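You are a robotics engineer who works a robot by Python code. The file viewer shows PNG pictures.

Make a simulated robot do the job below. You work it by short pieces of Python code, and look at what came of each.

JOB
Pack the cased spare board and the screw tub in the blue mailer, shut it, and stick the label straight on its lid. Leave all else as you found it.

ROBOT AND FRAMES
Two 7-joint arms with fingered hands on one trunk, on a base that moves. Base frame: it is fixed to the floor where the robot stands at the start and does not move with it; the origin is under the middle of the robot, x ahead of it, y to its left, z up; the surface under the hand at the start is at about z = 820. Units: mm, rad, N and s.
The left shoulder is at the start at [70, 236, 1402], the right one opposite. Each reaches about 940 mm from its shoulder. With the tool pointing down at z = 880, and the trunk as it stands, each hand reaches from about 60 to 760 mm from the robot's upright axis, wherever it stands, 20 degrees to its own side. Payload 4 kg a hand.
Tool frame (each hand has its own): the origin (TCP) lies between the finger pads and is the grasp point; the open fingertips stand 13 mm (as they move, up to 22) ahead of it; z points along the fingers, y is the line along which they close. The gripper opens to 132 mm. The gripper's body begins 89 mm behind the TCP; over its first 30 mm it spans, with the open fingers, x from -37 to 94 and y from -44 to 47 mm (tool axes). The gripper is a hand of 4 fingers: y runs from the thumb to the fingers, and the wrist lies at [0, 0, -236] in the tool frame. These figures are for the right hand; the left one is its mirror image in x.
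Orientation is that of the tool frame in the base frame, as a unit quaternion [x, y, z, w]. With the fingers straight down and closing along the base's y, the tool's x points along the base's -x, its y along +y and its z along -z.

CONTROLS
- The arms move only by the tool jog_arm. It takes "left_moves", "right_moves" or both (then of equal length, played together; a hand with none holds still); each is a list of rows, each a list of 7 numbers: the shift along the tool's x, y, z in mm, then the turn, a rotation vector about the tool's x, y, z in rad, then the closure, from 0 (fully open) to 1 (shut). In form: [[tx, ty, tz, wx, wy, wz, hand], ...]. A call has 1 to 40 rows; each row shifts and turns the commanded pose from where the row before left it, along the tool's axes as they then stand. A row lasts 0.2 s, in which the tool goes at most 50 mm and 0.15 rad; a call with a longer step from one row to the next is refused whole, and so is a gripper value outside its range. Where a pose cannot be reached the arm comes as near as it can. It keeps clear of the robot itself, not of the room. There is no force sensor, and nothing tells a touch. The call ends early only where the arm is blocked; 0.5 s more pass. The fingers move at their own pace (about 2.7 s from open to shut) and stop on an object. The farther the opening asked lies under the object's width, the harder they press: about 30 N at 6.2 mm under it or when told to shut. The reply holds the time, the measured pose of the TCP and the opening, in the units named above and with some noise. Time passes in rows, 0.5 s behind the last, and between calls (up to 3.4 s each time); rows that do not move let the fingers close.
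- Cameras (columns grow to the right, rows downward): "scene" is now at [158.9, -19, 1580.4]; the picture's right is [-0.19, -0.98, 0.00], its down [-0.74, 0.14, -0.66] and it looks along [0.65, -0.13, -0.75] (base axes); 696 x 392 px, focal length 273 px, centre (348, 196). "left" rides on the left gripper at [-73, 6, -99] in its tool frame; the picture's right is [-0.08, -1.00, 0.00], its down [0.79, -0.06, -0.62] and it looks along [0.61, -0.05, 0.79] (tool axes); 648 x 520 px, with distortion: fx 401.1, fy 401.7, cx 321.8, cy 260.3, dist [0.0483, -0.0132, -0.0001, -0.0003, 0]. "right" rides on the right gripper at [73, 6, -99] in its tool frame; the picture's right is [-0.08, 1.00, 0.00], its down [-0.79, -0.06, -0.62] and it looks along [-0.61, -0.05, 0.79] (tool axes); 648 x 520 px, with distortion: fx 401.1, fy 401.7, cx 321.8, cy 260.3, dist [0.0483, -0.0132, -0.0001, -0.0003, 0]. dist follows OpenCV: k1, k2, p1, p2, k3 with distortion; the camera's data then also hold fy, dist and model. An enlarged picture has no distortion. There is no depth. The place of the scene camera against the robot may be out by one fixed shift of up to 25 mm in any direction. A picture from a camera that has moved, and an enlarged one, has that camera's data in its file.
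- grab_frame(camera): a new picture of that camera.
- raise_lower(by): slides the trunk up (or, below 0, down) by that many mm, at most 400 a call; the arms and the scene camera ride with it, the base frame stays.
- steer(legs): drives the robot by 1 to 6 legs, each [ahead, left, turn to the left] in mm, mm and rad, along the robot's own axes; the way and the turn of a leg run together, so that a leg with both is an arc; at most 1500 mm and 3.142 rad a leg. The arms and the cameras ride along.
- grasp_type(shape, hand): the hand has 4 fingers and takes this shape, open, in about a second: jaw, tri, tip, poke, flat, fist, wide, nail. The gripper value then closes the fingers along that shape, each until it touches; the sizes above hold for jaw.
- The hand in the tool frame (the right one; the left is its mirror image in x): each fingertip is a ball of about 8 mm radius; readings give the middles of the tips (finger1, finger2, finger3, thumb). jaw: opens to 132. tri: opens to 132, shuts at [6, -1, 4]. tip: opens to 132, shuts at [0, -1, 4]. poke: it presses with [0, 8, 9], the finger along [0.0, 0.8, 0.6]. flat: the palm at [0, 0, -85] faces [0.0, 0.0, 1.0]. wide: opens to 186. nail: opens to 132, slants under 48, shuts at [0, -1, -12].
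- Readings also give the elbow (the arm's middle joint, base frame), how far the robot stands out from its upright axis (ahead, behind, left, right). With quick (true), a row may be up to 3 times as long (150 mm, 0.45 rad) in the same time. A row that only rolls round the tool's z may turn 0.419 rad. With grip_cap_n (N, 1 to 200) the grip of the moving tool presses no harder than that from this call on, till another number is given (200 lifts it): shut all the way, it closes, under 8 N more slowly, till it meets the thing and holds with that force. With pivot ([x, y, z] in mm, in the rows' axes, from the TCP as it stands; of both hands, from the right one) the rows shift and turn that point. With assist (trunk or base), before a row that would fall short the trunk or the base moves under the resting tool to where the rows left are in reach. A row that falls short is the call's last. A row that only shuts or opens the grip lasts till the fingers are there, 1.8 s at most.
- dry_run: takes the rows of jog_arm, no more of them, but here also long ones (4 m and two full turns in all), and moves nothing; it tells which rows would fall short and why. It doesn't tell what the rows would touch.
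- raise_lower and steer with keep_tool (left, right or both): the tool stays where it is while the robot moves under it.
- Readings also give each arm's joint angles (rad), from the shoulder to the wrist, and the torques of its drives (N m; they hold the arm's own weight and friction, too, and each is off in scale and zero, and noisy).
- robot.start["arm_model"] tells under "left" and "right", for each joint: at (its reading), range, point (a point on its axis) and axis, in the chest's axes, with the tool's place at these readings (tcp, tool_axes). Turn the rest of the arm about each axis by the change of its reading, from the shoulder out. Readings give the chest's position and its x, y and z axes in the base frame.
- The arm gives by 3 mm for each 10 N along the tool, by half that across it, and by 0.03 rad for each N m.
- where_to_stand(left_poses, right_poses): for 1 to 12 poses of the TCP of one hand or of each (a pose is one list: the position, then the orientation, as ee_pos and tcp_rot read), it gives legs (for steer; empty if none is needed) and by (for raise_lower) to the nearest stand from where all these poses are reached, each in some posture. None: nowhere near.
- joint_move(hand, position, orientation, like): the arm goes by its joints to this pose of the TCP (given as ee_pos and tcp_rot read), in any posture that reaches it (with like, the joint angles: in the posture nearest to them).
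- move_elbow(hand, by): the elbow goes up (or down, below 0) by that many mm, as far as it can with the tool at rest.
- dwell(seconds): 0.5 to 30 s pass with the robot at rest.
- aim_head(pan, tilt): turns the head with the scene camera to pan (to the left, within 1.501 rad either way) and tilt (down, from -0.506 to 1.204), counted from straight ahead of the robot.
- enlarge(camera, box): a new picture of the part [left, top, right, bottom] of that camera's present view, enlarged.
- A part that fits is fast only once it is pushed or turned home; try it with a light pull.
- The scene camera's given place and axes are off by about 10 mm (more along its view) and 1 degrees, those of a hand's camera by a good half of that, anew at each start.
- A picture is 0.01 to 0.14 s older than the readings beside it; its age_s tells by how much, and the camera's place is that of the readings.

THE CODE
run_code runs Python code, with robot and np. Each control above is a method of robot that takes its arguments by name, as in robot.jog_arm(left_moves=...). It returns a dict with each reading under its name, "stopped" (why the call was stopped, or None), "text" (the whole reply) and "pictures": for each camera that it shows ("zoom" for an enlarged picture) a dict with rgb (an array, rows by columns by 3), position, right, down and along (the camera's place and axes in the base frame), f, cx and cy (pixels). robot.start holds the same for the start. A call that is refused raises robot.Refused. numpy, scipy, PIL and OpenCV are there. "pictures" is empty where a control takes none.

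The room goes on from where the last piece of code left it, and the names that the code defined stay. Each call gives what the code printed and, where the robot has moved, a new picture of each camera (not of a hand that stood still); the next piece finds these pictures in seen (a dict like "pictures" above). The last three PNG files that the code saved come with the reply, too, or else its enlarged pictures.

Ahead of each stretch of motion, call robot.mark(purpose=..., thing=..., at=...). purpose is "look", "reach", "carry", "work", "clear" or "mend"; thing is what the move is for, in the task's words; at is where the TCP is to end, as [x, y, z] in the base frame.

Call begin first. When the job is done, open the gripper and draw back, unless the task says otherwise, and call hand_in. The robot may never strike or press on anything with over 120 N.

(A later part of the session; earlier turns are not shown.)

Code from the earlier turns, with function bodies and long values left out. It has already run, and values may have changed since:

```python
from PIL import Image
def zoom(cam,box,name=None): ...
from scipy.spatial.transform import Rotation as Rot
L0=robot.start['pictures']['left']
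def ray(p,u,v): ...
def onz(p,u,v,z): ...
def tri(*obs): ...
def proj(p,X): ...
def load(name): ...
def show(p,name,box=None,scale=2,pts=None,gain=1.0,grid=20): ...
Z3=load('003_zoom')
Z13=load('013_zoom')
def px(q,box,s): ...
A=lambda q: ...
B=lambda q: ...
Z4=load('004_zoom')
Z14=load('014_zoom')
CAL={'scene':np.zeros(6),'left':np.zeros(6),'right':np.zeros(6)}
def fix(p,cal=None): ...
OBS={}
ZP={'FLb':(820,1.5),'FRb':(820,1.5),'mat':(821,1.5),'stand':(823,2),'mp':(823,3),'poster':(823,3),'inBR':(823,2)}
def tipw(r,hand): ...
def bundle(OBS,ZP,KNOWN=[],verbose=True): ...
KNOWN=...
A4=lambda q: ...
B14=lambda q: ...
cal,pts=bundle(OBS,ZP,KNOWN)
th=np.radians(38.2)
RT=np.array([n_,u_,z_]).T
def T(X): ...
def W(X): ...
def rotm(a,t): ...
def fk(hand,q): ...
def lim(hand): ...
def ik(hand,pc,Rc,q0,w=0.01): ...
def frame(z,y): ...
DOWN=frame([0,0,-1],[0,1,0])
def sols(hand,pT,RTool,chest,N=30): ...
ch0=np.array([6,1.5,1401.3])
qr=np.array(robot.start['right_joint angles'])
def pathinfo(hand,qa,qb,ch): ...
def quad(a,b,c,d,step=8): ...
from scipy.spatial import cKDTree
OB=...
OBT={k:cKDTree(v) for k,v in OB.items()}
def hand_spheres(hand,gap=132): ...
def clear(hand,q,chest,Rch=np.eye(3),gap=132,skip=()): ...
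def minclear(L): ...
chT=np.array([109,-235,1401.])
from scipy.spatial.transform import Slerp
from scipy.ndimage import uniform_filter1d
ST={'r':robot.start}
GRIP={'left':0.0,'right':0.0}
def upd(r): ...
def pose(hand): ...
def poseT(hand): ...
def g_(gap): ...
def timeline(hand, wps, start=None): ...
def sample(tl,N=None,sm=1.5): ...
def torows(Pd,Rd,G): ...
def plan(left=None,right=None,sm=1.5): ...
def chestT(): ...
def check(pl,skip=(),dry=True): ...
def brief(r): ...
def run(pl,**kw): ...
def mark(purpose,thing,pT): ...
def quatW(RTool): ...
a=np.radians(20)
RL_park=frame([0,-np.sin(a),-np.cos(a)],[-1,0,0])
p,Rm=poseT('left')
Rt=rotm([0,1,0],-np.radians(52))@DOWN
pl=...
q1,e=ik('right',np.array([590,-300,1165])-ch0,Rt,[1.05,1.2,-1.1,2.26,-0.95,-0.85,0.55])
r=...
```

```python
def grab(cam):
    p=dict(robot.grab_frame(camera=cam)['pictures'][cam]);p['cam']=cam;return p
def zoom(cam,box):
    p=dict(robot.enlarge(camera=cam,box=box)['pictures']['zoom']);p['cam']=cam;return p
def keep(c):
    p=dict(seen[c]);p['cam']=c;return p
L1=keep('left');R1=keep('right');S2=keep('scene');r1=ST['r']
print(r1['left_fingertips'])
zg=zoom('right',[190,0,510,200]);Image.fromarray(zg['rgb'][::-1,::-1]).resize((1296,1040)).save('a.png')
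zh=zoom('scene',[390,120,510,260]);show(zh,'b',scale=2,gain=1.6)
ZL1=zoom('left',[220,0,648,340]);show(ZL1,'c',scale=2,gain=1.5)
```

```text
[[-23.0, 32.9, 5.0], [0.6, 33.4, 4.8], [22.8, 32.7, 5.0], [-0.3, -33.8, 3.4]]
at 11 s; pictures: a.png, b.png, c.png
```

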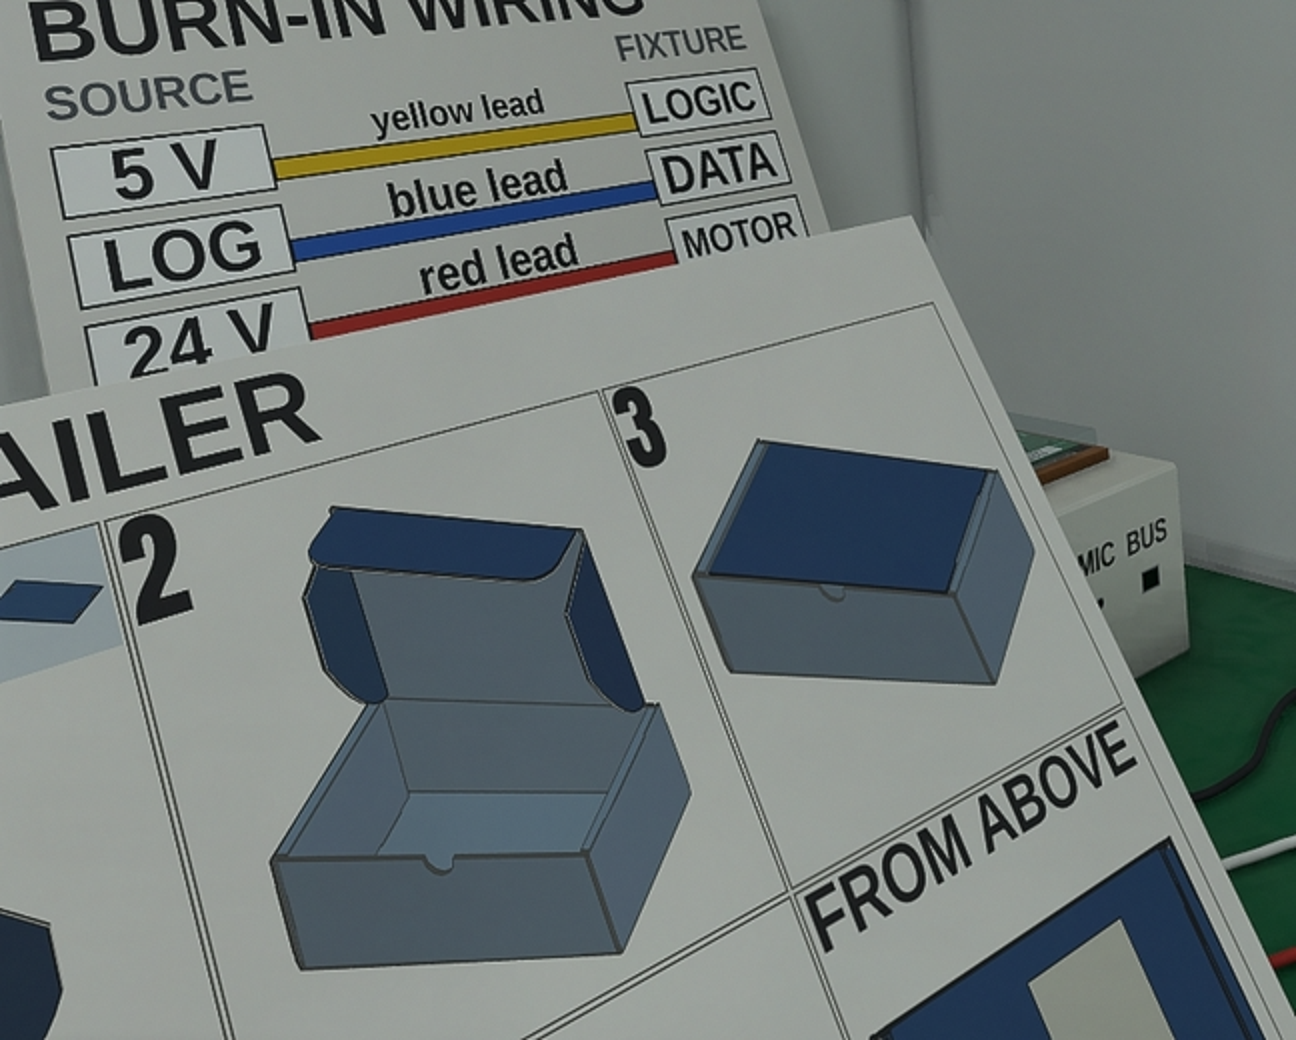

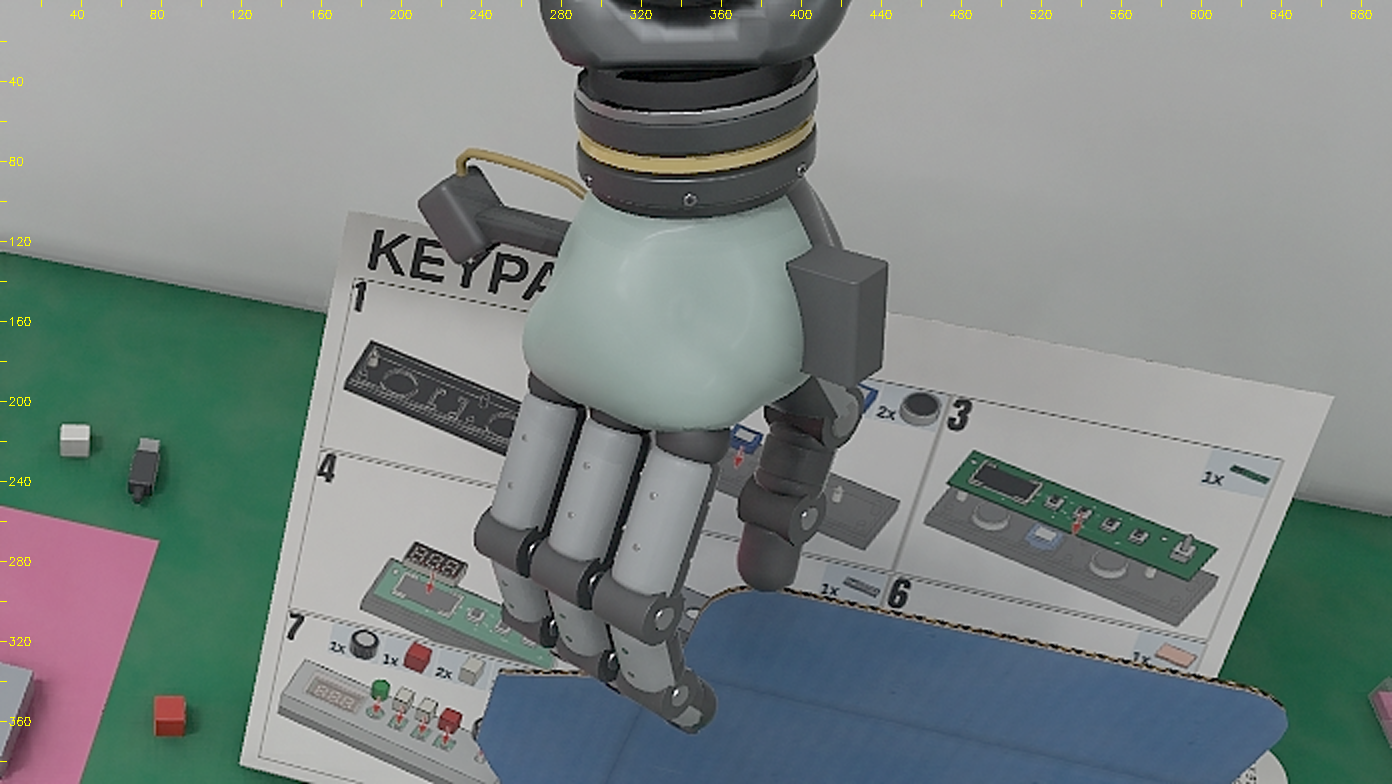

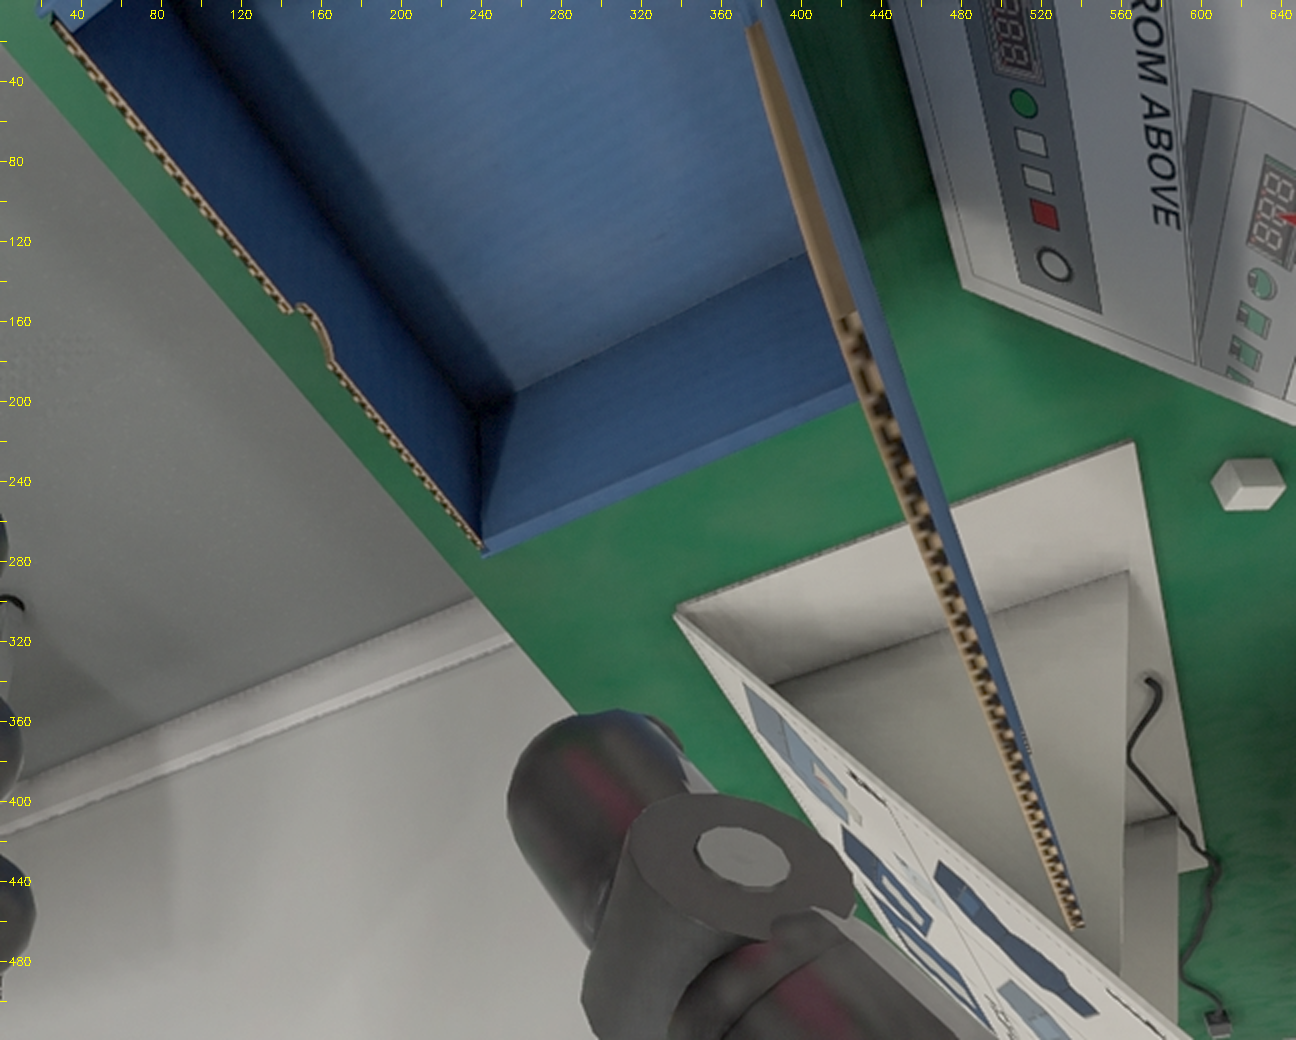

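```python
d=W([100,-235,0])[:2]-np.array([-3.1,3.3]);t_=th
M=np.array([[np.sin(t_),-(1-np.cos(t_))],[1-np.cos(t_),np.sin(t_)]])/t_
v=np.linalg.solve(M,d);print(v)
mark("reach","cased spare board",[690,-538,1165])
r=upd(robot.steer(legs=[[float(v[0]),float(v[1]),float(t_)]]));brief(r)
r=upd(robot.aim_head(pan=-0.15,tilt=1.05));print(r['head pan, tilt'])
def toolray(p,r,hand,u,v,x):
    o,d=ray(fix(p),u,v);Rm=Rot.from_quat(r[hand+'_tcp_rot']).as_matrix();o=Rm.T@(o-r[hand+'_ee_pos']);d=Rm.T@d
    return o+d*(x-o[0])/d[0]
for nm,uv,x in [('thDIP',(461,281),-11),('thPIP',(580,380),-12),('f1DIP',(105,175),-33),('f1PIP',(0,250),-33),('thtip',(412,262),0),('f1tip',(196,176),-23)]:
    print(nm,toolray(L1,r1,'left',*uv,x))
for nm,uv,x in [('thDIP',(575,290),-11),('thPIP',(578,385),-12)]:
    print('open',nm,toolray(L0,robot.start,'left',*uv,x))
```

```text
[ 176.5 -197.1]
left T [ 549.7  -21.4 1149.3] z [0.0, -0.35, -0.94] y [-1.0, -0.01, -0.0] gap 49.9 q [2.005, 1.091, -1.95, 2.145, -1.152, 0.339, -0.469] elbow [ 342.7  295.4 1465.7]
right T [ 697.7 -532.7 1164. ] z [0.79, 0.01, -0.62] y [-0.01, 1.0, -0.0] gap 131.7 q [1.011, 1.248, -1.018, 2.267, -1.0, -0.81, 0.639] elbow [ 301.5 -793.2 1342. ]
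stopped None t 13.5 base [231.6, -124.9, 0.677] chest [ 108.4 -239.  1400.4]
[-0.148, 1.051]
thDIP [-11.  -37.6 -19.5]
thPIP [-12.  -52.9 -49.4]
f1DIP [-33.   48.6 -17. ]
f1PIP [-33.   53.4 -45.3]
thtip [  0.  -30.9   1.8]
f1tip [-23.   35.5   5.3]
open thDIP [-11.  -67.1 -20.1]
open thPIP [-12.  -51.8 -50.2]
at 15 s; pictures: scene, right, left
```

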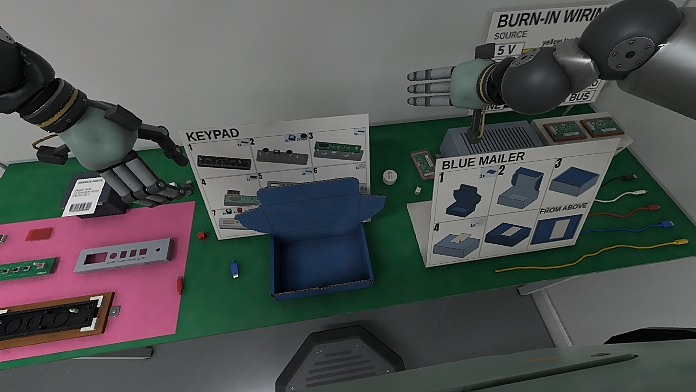

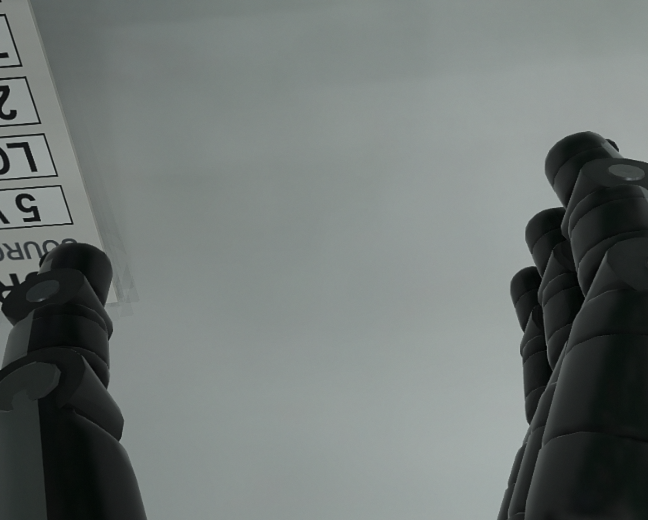

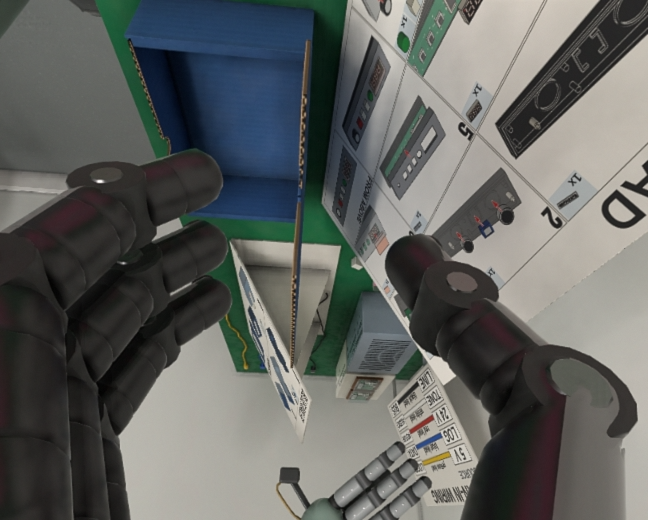

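```python
S3=keep('scene');L2=keep('left');r2=ST['r']
ZB=zoom('scene',[235,170,395,310]);ZC=zoom('scene',[365,135,465,215]);ZLb=zoom('left',[100,0,400,260])
show(ZB,'a',box=[130,0,570,392],scale=3,gain=1.6,pts=proj(fix(ZB),np.array([pts[k] for k in ['FLt','FLb','FRt','FRb','hL','hR','lidL','lidR','wL','wR','wL2','inBR']])))
show(ZC,'b',box=[130,0,570,392],scale=3,gain=1.6,pts=proj(fix(ZC),np.array([pts[k] for k in ['bFLb','bFRb','bBLb','bBRt','bBLt','bFRt','hole1','hole2','tub26','wc2','stand','mpTL']])))
show(ZLb,'c',scale=2,gain=1.6,pts=proj(fix(ZLb),np.array([pts[k] for k in ['FLt','FLb','FRt','FRb','hL','hR','lidL','lidR','wL','wR','wL2','inBR','stand','mp']])))
```

```text
at 15 s; pictures: a.png, b.png, c.png
```

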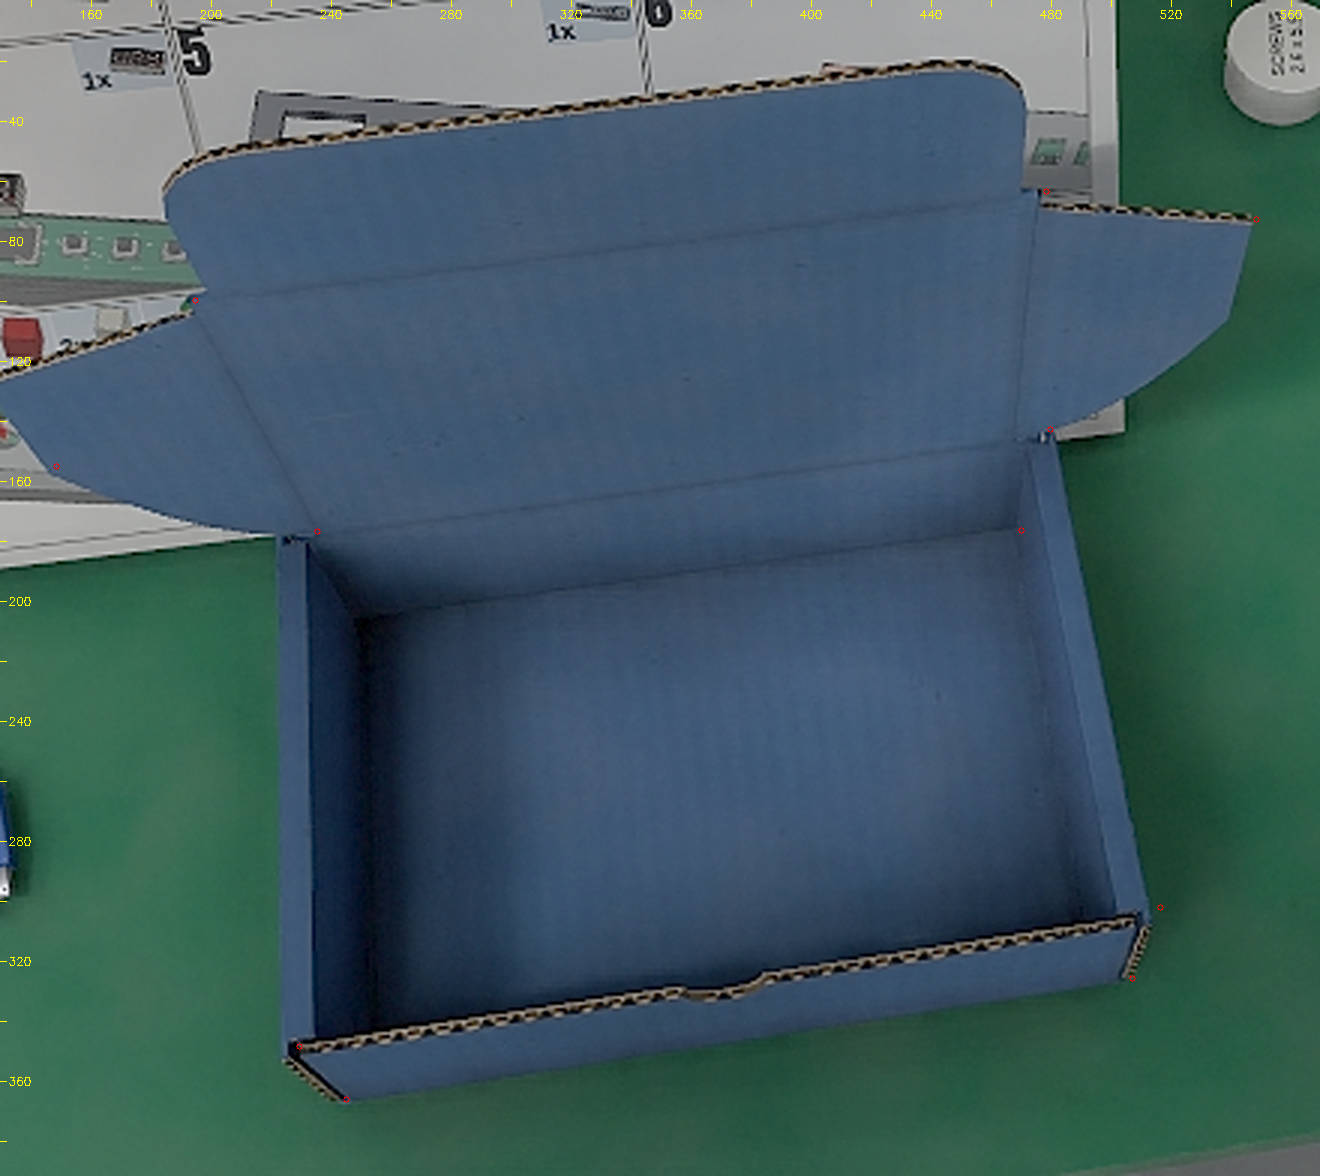

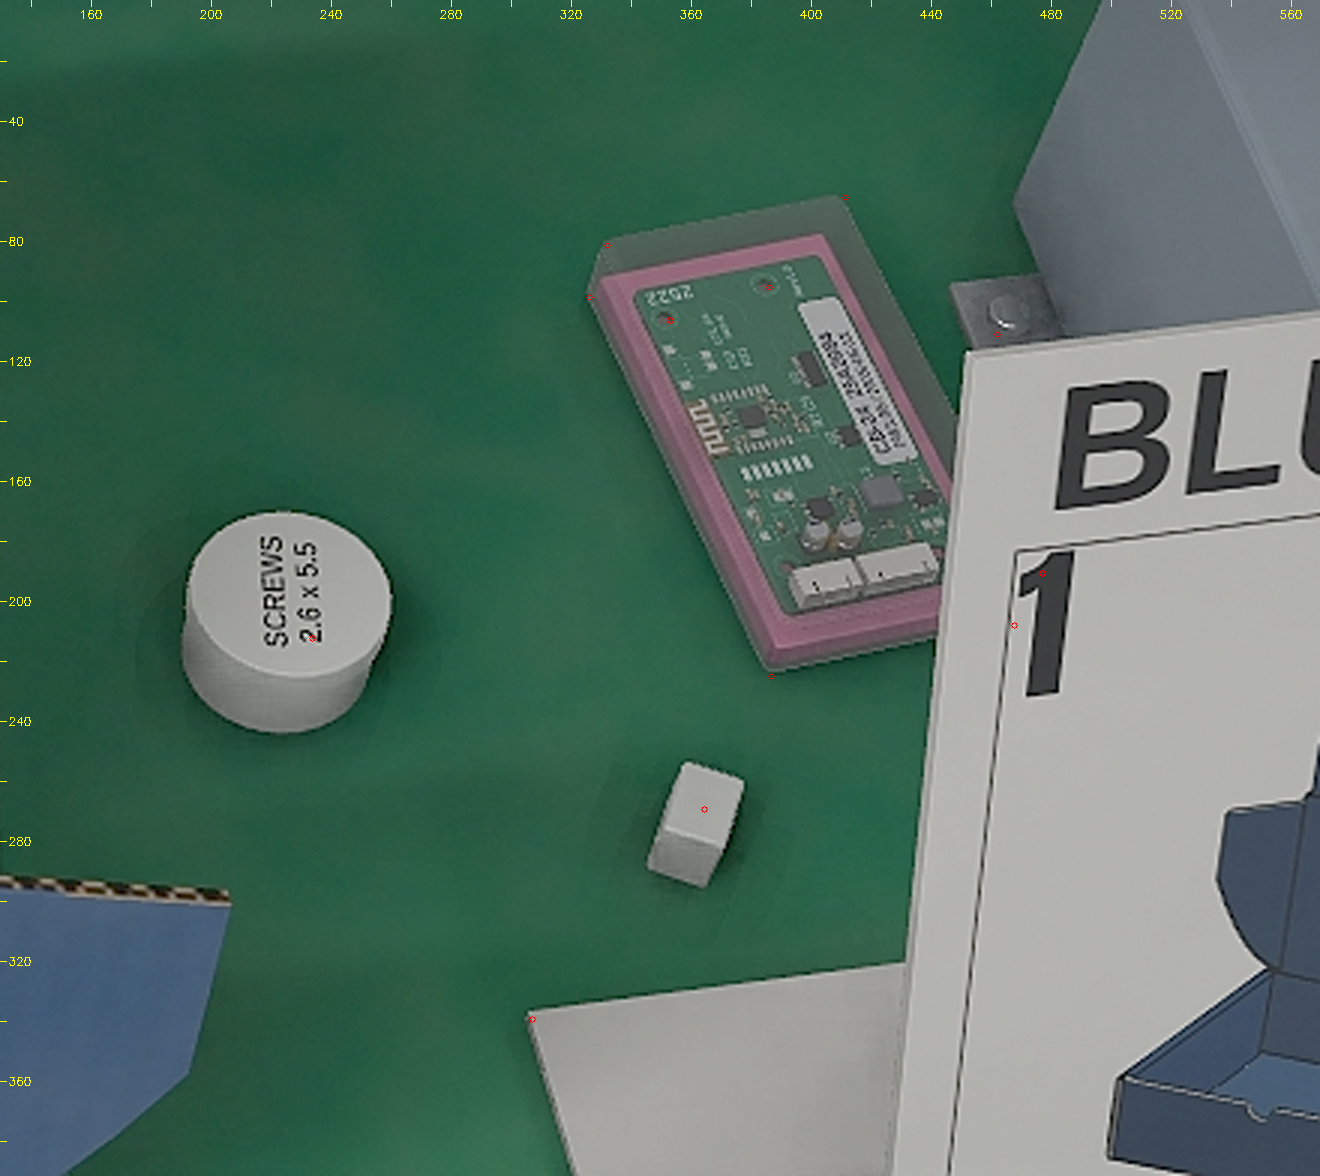

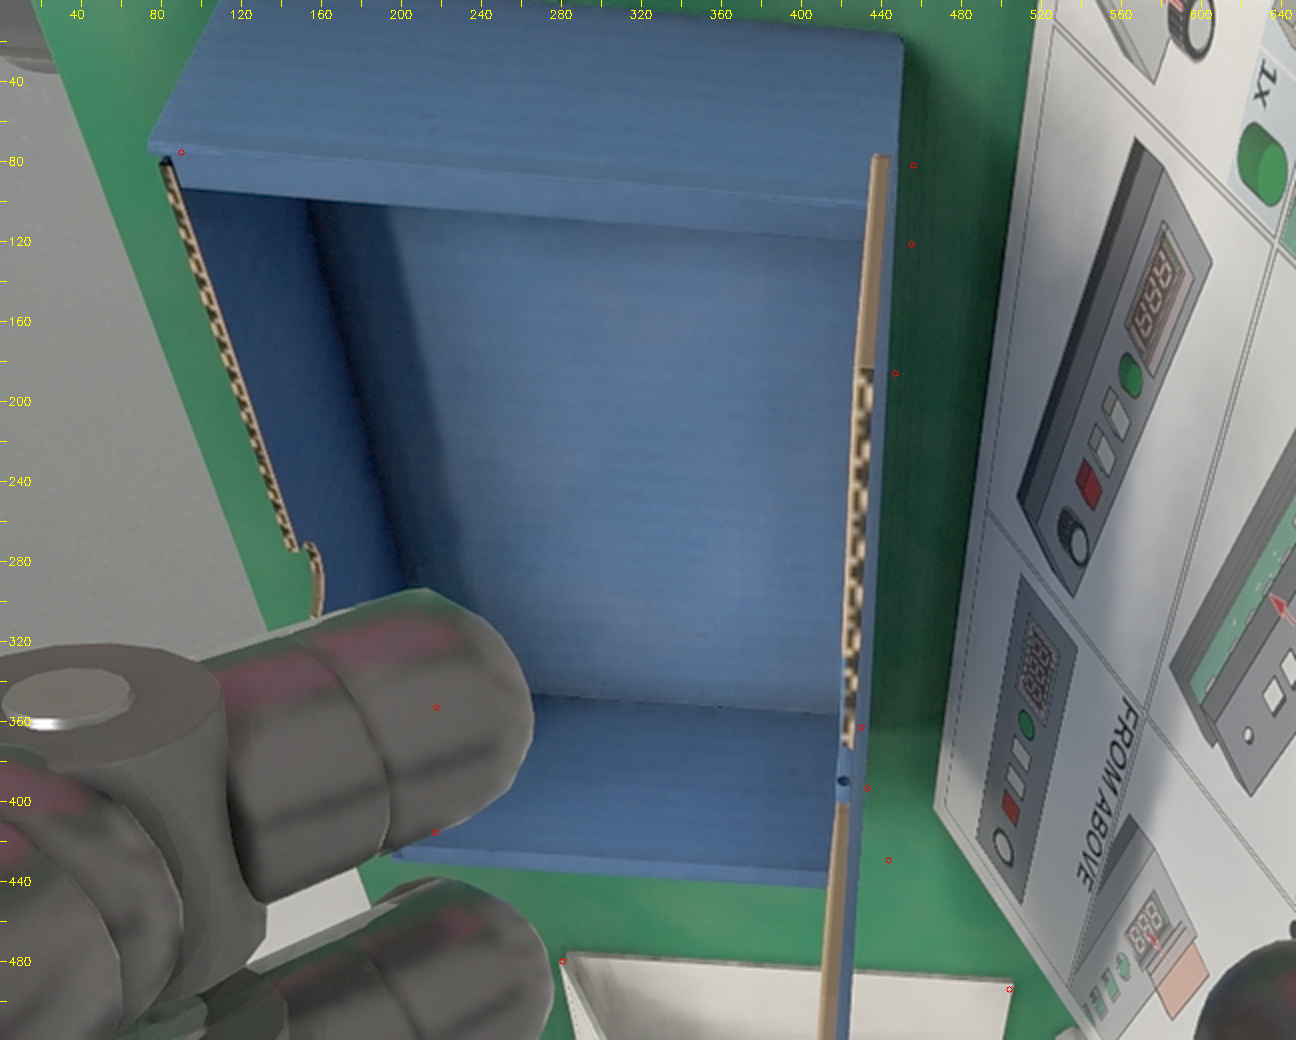

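```python
C3=lambda q:px(q,[130,0],3);C2=lambda q:px(q,[0,0],2)
def add(p,f,d):
    for k,q in d.items(): OBS.setdefault(k,[]).append((p,*f(q)))
add(ZB,C3,dict(FLt=(296,1045),FLb=(342,1101),FRt=(1138,914),FRb=(1126,980),lidL=(188,300),lidR=(1040,190),wR=(1251,217),wL2=(50,473),inBR=(1018,527),kpBR=(1124,432),nL=(686,990),nR=(764,976)))
add(ZC,C3,dict(bFLb=(768,672),bBLb=(588,290),bBRt=(839,196),bBLt=(607,240),hole1=(665,319),hole2=(764,285),tub26=(311,636),wc2=(704,803),stand=(527,1012),mpTL=(967,351),wR=(230,896),foot=(950,285)))
add(ZLb,C2,dict(FLt=(166,163),wL=(866,368),wL2=(881,156),stand=(1013,980),mp=(561,962),kpBR=(935,806),lidL=(843,778),nL=(291,549)))
add(ZL1,C2,dict(FLt=(55,22),FRt=(483,547),stand=(1133,442),mp=(675,612),kpBR=(962,287),nL=(291,311),nR=(332,367)))
add(Z13,B,dict(nL=(484,888),nR=(565,913)))
add(Z3,A,dict(nL=(781,750),nR=(829,706)))
OBS['FRt'][0]=(Z3,*A((1010,522)))
for k in ('hL','hR'): OBS.pop(k)
cal,pts=bundle(OBS,ZP,KNOWN); CAL.update(cal)
```

```text
cost 27.937265792105773 dz 3.8892658990906823
scene [1.07, 0.81, 0.24] [ 6.8  4.3 28. ]
left [0.29, -0.27, -0.09] [ 5.7  0.1 -1.4]
right [0.03, 0.15, 0.02] [ 2.4 -0.4 -0.6]
FLt [384.6 154.9 895.3] T [ 398.1 -116.1  895.3] [2.1, 1.9, 0.8, 0.0, 2.6]
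FLb [381.7 156.4 824.2] T [ 396.7 -113.1  824.2] [0.2, 1.1, 0.6]
FRt [526.  -23.6 892. ] T [ 398.8 -343.8  892. ] [1.1, 0.6, 1.1, 1.1]
FRb [526.  -27.1 824.2] T [ 396.6 -346.6  824.2] [0.1, 1.3, 0.9]
lidL [ 504.2  239.2 1039.7] T [ 544.1 -123.8 1039.7] [1.3, 0.9, 0.8, 1.0, 1.2]
lidR [ 637.8   75.1 1036.4] T [ 547.7 -335.4 1036.4] [1.0, 0.3, 0.5]
wL [ 468.5  285.1 1012. ] T [ 544.5  -65.7 1012. ] [0.9, 0.1, 0.5, 0.5]
wR [ 673.6   28.9 1009.3] T [ 547.3 -393.8 1009.3] [0.8, 0.2, 0.7, 0.1]
inBR [636.8  70.5 827.1] T [ 544.  -338.4  827.1] [1.4, 1.0, 0.6]
wL2 [468.4 285.4 958.1] T [544.6 -65.4 958.1] [2.5, 1.5, 1.4, 0.8, 1.4]
poster [426.9 388.4 830.5] T [575.7  41.3 830.5] [0.7, 1.2, 0.4]
mat [485.2 538.6 825. ] T [714.3 123.2 825. ] [0.8, 1.2]
red [415.7 436.5 834.5] T [596.6  86.  834.5] [0.9, 1.0]
usb [389.  298.  832.8] T [490.   -6.4 832.8] [0.2, 0.8, 0.4]
wc [486.2 626.2 840.8] T [769.4 191.5 840.8] [0.5, 0.7]
wc2 [845.4 -21.4 837.7] T [ 651.1 -539.6  837.7] [1.1, 0.4, 0.6]
stand [789.7  -9.3 825. ] T [ 614.8 -495.7  825. ] [1.7, 0.7, 1.2, 1.4, 1.2, 0.9]
mp [ 639.6 -128.2  827.1] T [ 423.4 -496.3  827.1] [0.7, 1.2, 0.1, 1.9, 1.0]
bFLb [892.2 -20.3 824.3] T [ 688.6 -567.7  824.3] [0.2, 1.0, 0.8]
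bFRb [930.5 -60.6 824.3] T [ 693.8 -623.1  824.3] [0.6, 0.5]
bBLb [968.9  53.8 824.1] T [ 794.7 -556.9  824.1] [0.2, 1.4, 1.5]
bBRt [1010.4   13.2  839.4] T [ 802.3 -614.5  839.4] [0.7, 0.2, 0.4]
bBLt [972.1  53.7 839.1] T [ 797.2 -559.   839.1] [0.3, 0.4, 0.5]
bFRt [938.  -61.4 835.4] T [ 699.2 -628.4  835.4] [0.3, 0.2]
hole1 [966.2  34.9 829.9] T [ 780.9 -570.   829.9] [0.6, 0.4, 0.3]
hole2 [985.1  19.1 831.2] T [ 786.  -594.2  831.2] [0.5, 0.4, 0.5]
tub26 [835.5  64.5 848.4] T [ 696.4 -466.   848.4] [0.1, 0.1, 0.1]
foot [1014.7  -16.8  821.5] T [ 787.  -640.8  821.5] [0.2, 0.5, 0.7]
kpTR [ 804.1  147.6 1090.3] T [ 723.2 -381.2 1090.3] [0.0, 0.0]
kpTL [ 547.8  482.9 1087.2] T [ 729.1   40.7 1087.2] [0.3, 0.4]
mpTL [ 763.4  -33.9 1083. ] T [ 579.  -498.8 1083. ] [2.1, 1.3, 0.3]
kpBR [684.7  56.2 828.6] T [ 572.8 -379.3  828.6] [0.1, 0.4, 0.4]
nL [447.4  74.2 893.4] T [ 397.5 -218.3  893.4] [0.9, 1.8, 1.5, 0.7, 1.0]
nR [461.5  56.1 894.4] T [ 397.4 -241.3  894.4] [1.3, 1.1, 0.3, 1.6]
at 15 s; pictures: none, as the robot has not moved
```

```python
def hand_spheres(hand,gap=132):
    sx=1 if hand=='right' else -1
    g=gap/2+8;S=[]
    ch=np.array([[g,5],[0.72*g+17,-18],[54,-47],[32,-92]])
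    rr=[9,12,13,14]
    for i in range(3):
        for s in np.linspace(0,1,4):
            y,z=ch[i]*(1-s)+ch[i+1]*s;r_=rr[i]*(1-s)+rr[i+1]*s
            for x in (-23,0,23): S.append([x,y,z,r_])
            S.append([0,-y,z,r_])
    for z in (-120,-150,-190): S.append([0,0,z,46])
    S.append([sx*75,6,-103,20]);S.append([sx*55,6,-125,18]);S.append([-sx*38,20,-120,20]);S.append([0,0,-236,52])
    return np.array(S,float)
OB['guide']=np.vstack([quad([423,-496,824],[440,-950,824],[596,-950,1083],[582,-498,1083]),quad([500,-560,824],[605,-560,824],[590,-560,1060],[570,-560,1060])]);OBT['guide']=cKDTree(OB['guide'])
OB['sign']=quad([824,-718,953],[830,-1050,953],[880,-1050,1250],[875,-718,1250]);OBT['sign']=cKDTree(OB['sign'])
Rz=lambda deg:rotm([0,0,1],np.radians(deg))
RB=Rz(5.4)@DOWN
pl=plan(right=[([741,-584,1090],RB,g_(78)),([743,-585,935],None,None,38)])
check(pl)
print('tub',T(onz(fix(ZC),*C3((290,594)),848.5)),T(onz(fix(Z4),*A4((218,797)),848.5)))
print('burn',T(onz(fix(ZC),*C3((1013,203)),823)))
```

```text
right 13 rows; ik err 0.0 q [1.43, 0.56, -1.88, 0.89, -1.19, 0.14, 0.29] {'guide': 61, 'keypad': 92, 'lid': 174, 'burn': 25, 'wall': 106, 'sign': 99, 'table': 98}
every row is in reach
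right fingertips at the last pose, as now bent (base frame): [[878.0, 38.0, 929.0], [895.0, 54.0, 929.0], [911.0, 70.0, 929.0], [998.0, -54.0, 930.0]]
tub [ 707.4 -464.1  848.5] [ 706.3 -464.3  848.5]
burn [ 807.7 -661.8  823. ]
at 15 s; pictures: scene
```

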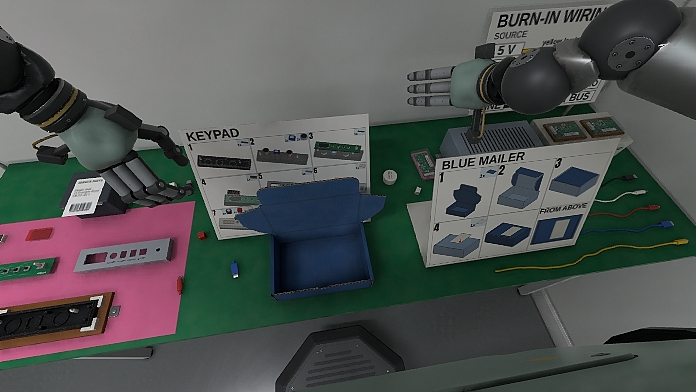

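```python
mark("reach","cased spare board",[743,-585,935])
r=run(pl)
```

```text
left T [ 549.3  -19.8 1150.2] z [0.0, -0.35, -0.94] y [-1.0, -0.01, -0.0] gap 49.9 q [2.004, 1.094, -1.946, 2.15, -1.152, 0.333, -0.468] elbow [ 340.8  294.4 1467.8]
right T [ 742.  -583.5  933. ] z [-0.0, 0.0, -1.0] y [-0.1, 1.0, 0.0] gap 76.5 q [1.461, 0.578, -1.955, 0.956, -1.148, 0.173, 0.344] elbow [ 481.6 -635.5 1357.9]
stopped None t 18.2 base [231.6, -124.9, 0.677] chest [ 108.7 -237.5 1401.6]
right joints allow a turn about the tool's z of [2.967, -3.665]
at 18 s; pictures: scene, right
```

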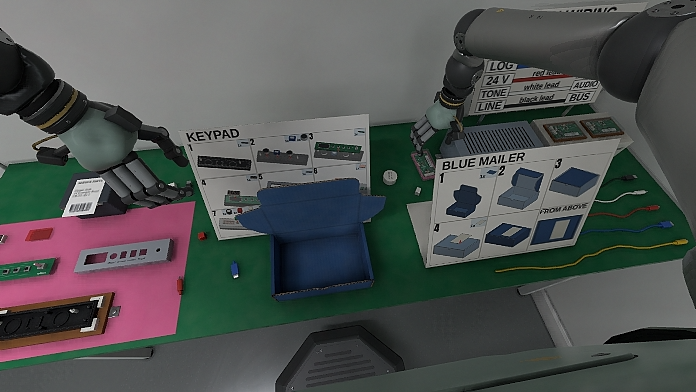

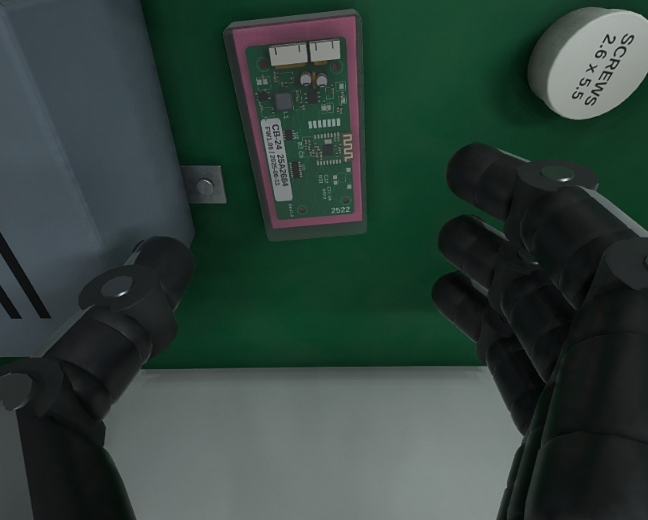

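```python
R3=keep('right');r3=ST['r']
ZR3=zoom('right',[130,0,430,260])
ks=['bFLb','bFRb','bBLb','bBRt','bBLt','bFRt','hole1','hole2','foot']
show(ZR3,'a',scale=2,gain=1.8,pts=proj(fix(ZR3),np.array([pts[k] for k in ks])))
ZR3b=zoom('right',[498,0,648,130]);show(ZR3b,'b',gain=1.5,scale=1.5,pts=proj(fix(ZR3b),np.array([pts['tub26']])))
print(r3['right_fingertips'])
show(R3,'c',gain=2.2,scale=2,pts=proj(fix(R3),tipw(r3,'right')))
```

```text
[[23.3, 47.3, 4.5], [-0.3, 47.2, 5.5], [-22.4, 47.1, 4.3], [0.2, -48.3, 3.9]]
at 18 s; pictures: a.png, b.png, c.png
```

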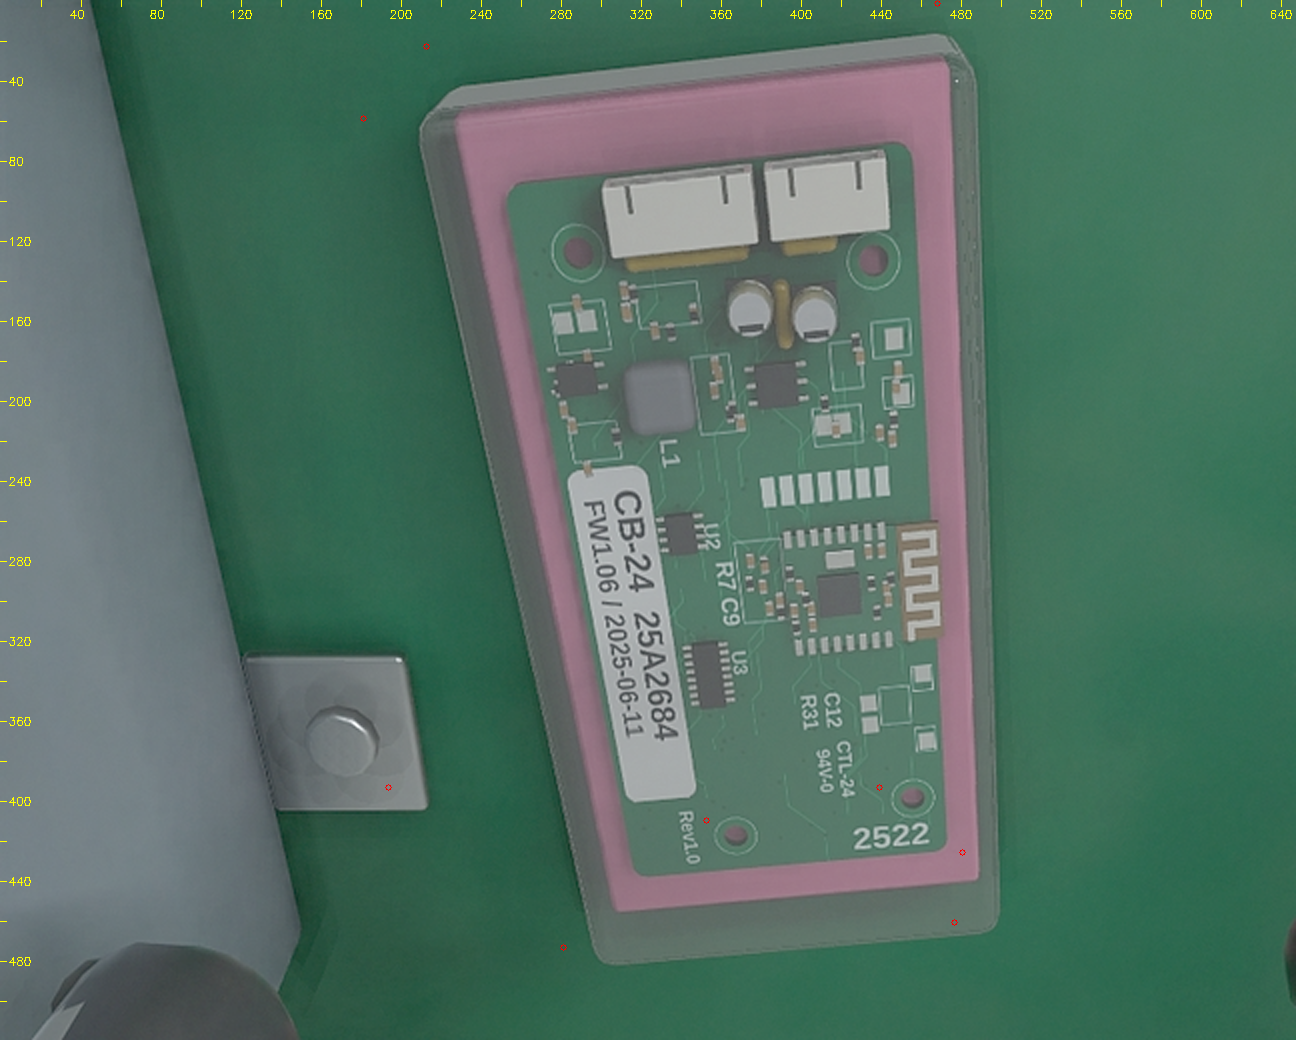

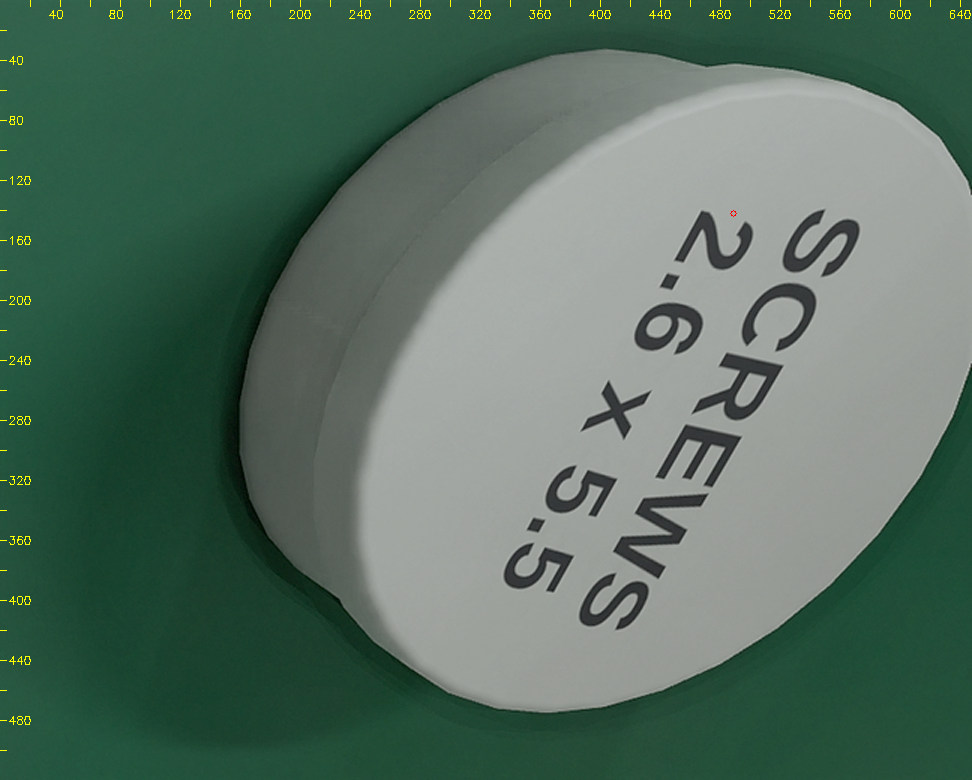

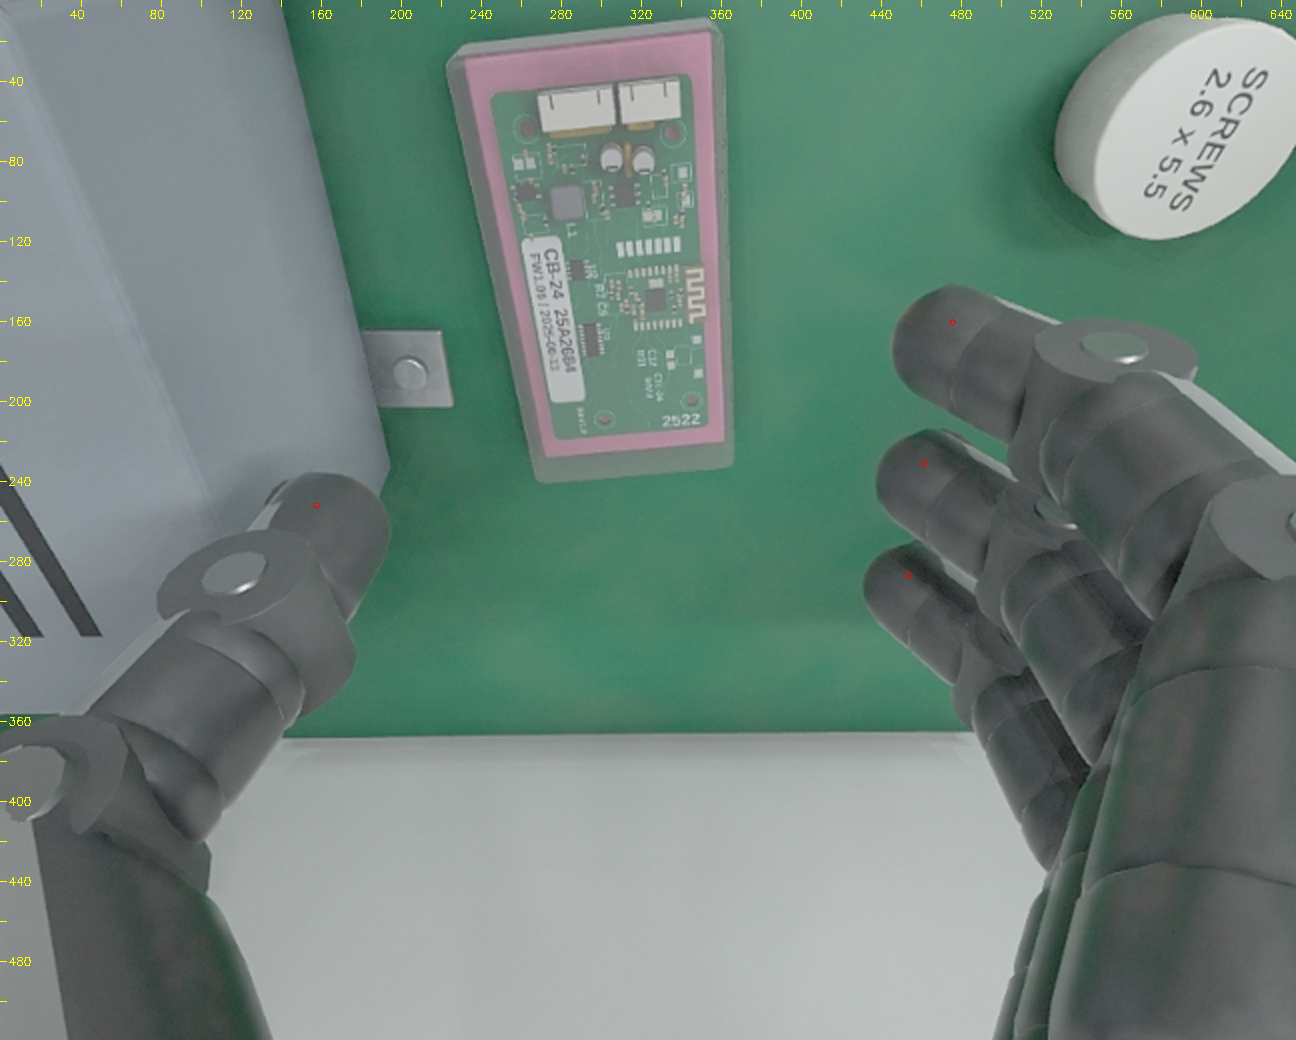

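```python
add(ZR3,C2,dict(hole1=(913,797),hole2=(736,835),foot=(428,809),bBRt=(600,964),bBLt=(998,931),bFRb=(452,88),bFLb=(950,35),bFRt=(420,122),hole3=(873,260),burnB=(300,932)))
add(ZC,C3,dict(hole3=(787,568),burnB=(1013,203)))
add(Z14,B14,dict(hole3=(660,464),burnB=(951,180)))
OBS['tub26'].append((ZR3b,712/1.5,240/1.5))
OBS['tub26'][0]=(Z4,*A4((270,822)));OBS['tub26'][2]=(ZC,*C3((311,633)))
ZP['burnB']=(820,2)
t3=tipw(r3,'right');t1=tipw(r1,'left')
KN2=KNOWN+[(t3[0],R3,473,172,5),(t3[1],R3,463,240,5),(t3[2],R3,455,296,5),(t3[3],R3,163,263,5),(t1[0],L1,196,176,5),(t1[1],L1,204,245,5),(t1[2],L1,210,299,5),(t1[3],L1,412,262,5)]
cal,pts=bundle(OBS,ZP,KN2); CAL.update(cal)
for nm,uv,x in [('thDIP',(117,287),11),('thPIP',(15,392),12)]:
    print(nm,toolray(R3,r3,'right',*uv,x))
f=fix(ZR3)
print([T(onz(f,*C2(q),838)) for q in [(420,122),(975,62),(998,931),(600,964)]])
print('burn side',T(onz(f,*C2((90,0)),822)),T(onz(f,*C2((300,932)),822)))
```

```text
cost 38.74328514615638 dz 3.7990705207569433
scene [1.03, 0.82, 0.21] [ 6.1  4.9 29. ]
left [0.14, -0.41, 0.0] [ 6.2 -2.3 -1.2]
right [-0.03, -0.22, 1.05] [ 1.4 -3.4 -4.3]
FLt [384.2 155.3 893.5] T [ 397.9 -115.5  893.5] [1.8, 1.6, 0.9, 0.1, 3.5]
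FLb [381.  156.3 824.1] T [ 396.1 -112.8  824.1] [0.4, 1.0, 0.5]
FRt [525.4 -23.3 891.1] T [ 398.5 -343.3  891.1] [0.9, 0.6, 0.9, 1.0]
FRb [525.2 -26.9 824.1] T [ 396.1 -345.9  824.1] [0.2, 1.2, 0.9]
lidL [ 504.2  239.  1037.4] T [ 544.  -124.  1037.4] [0.3, 1.7, 1.5, 2.2, 1.2]
lidR [ 637.    75.4 1035.7] T [ 547.2 -334.7 1035.7] [0.9, 0.3, 0.3]
wL [ 468.5  285.3 1009.7] T [ 544.6  -65.5 1009.7] [0.6, 0.5, 0.5, 0.7]
wR [ 672.7   29.2 1008.7] T [ 546.7 -393.  1008.7] [0.7, 0.2, 0.6, 0.2]
inBR [635.7  70.6 827. ] T [ 543.2 -337.6  827. ] [1.4, 0.9, 0.5]
wL2 [468.5 285.6 955.8] T [544.8 -65.2 955.8] [3.2, 1.2, 1.8, 1.7, 1.7]
poster [427.  389.3 828. ] T [576.3  41.9 828. ] [0.9, 1.1, 0.4]
mat [484.1 537.8 824.9] T [713.  123.2 824.9] [0.7, 1.1]
red [415.  436.2 833.9] T [595.9  86.2 833.9] [0.7, 0.8]
usb [388.9 298.6 830.6] T [490.3  -5.9 830.6] [0.2, 1.0, 0.4]
wc [485.5 625.9 839.9] T [768.6 191.7 839.9] [0.4, 0.5]
wc2 [843.8 -21.  837.7] T [ 650.1 -538.4  837.7] [1.3, 0.5, 0.5]
stand [788.   -9.  825.3] T [ 613.7 -494.4  825.3] [1.7, 0.6, 1.2, 1.2, 1.0, 0.9]
mp [ 638.4 -128.5  825.9] T [ 422.2 -495.8  825.9] [1.9, 0.5, 1.7, 2.6, 1.1]
bFLb [890.5 -20.  824.3] T [ 687.5 -566.4  824.3] [0.3, 0.7, 0.8, 0.1]
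bFRb [928.5 -60.  824.6] T [ 692.6 -621.3  824.6] [0.7, 0.8, 0.2]
bBLb [967.1  54.1 824. ] T [ 793.4 -555.6  824. ] [0.5, 1.2, 1.4]
bBRt [1006.7   13.7  841.1] T [ 799.6 -611.8  841.1] [0.9, 0.3, 0.3, 0.2]
bBLt [966.6  54.  842.6] T [ 793.  -555.4  842.6] [0.7, 0.5, 1.4, 0.3]
bFRt [929.4 -59.9 841.6] T [ 693.3 -621.9  841.6] [0.9, 0.6, 0.1]
hole1 [962.   35.2 832. ] T [ 777.7 -567.3  832. ] [0.4, 0.6, 0.6, 0.2]
hole2 [982.   19.3 832.2] T [ 783.7 -592.1  832.2] [0.3, 0.3, 0.5, 0.2]
tub26 [834.9  64.7 847.5] T [ 696.1 -465.4  847.5] [0.4, 0.2, 0.7, 0.0]
foot [1010.   -16.   824.2] T [ 783.8 -637.2  824.2] [0.9, 0.7, 1.0, 0.6]
kpTR [ 802.9  147.9 1089.6] T [ 722.5 -380.3 1089.6] [0.1, 0.1]
kpTL [ 547.8  483.6 1085.3] T [ 729.6   41.3 1085.3] [0.3, 0.4]
mpTL [ 762.3  -33.5 1082.3] T [ 578.4 -497.7 1082.3] [2.0, 1.3, 0.3]
kpBR [683.7  56.3 828.4] T [ 572.1 -378.6  828.4] [0.1, 0.3, 0.3]
nL [446.9  74.5 891.9] T [ 397.3 -217.9  891.9] [0.8, 2.2, 1.9, 0.8, 0.9]
nR [461.1  56.3 893. ] T [ 397.2 -240.9  893. ] [1.4, 1.3, 0.4, 1.4]
hole3 [912.1 -13.4 832.1] T [ 708.5 -574.5  832.1] [0.1, 0.6, 0.4]
burnB [1041.2  -20.4  823.7] T [ 805.6 -659.9  823.7] [0.5, 0.2, 1.6]
thDIP [ 11.  -51.7 -18.8]
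thPIP [ 12.  -59.1 -50.4]
[array([ 693.9, -622.6,  838. ]), array([ 688.3, -564.7,  838. ]), array([ 796.2, -554.6,  838. ]), array([ 801.8, -612.2,  838. ])]
burn side [ 684.6 -660.   822. ] [ 806.9 -660.5  822. ]
at 18 s; pictures: none, as the robot has not moved
```

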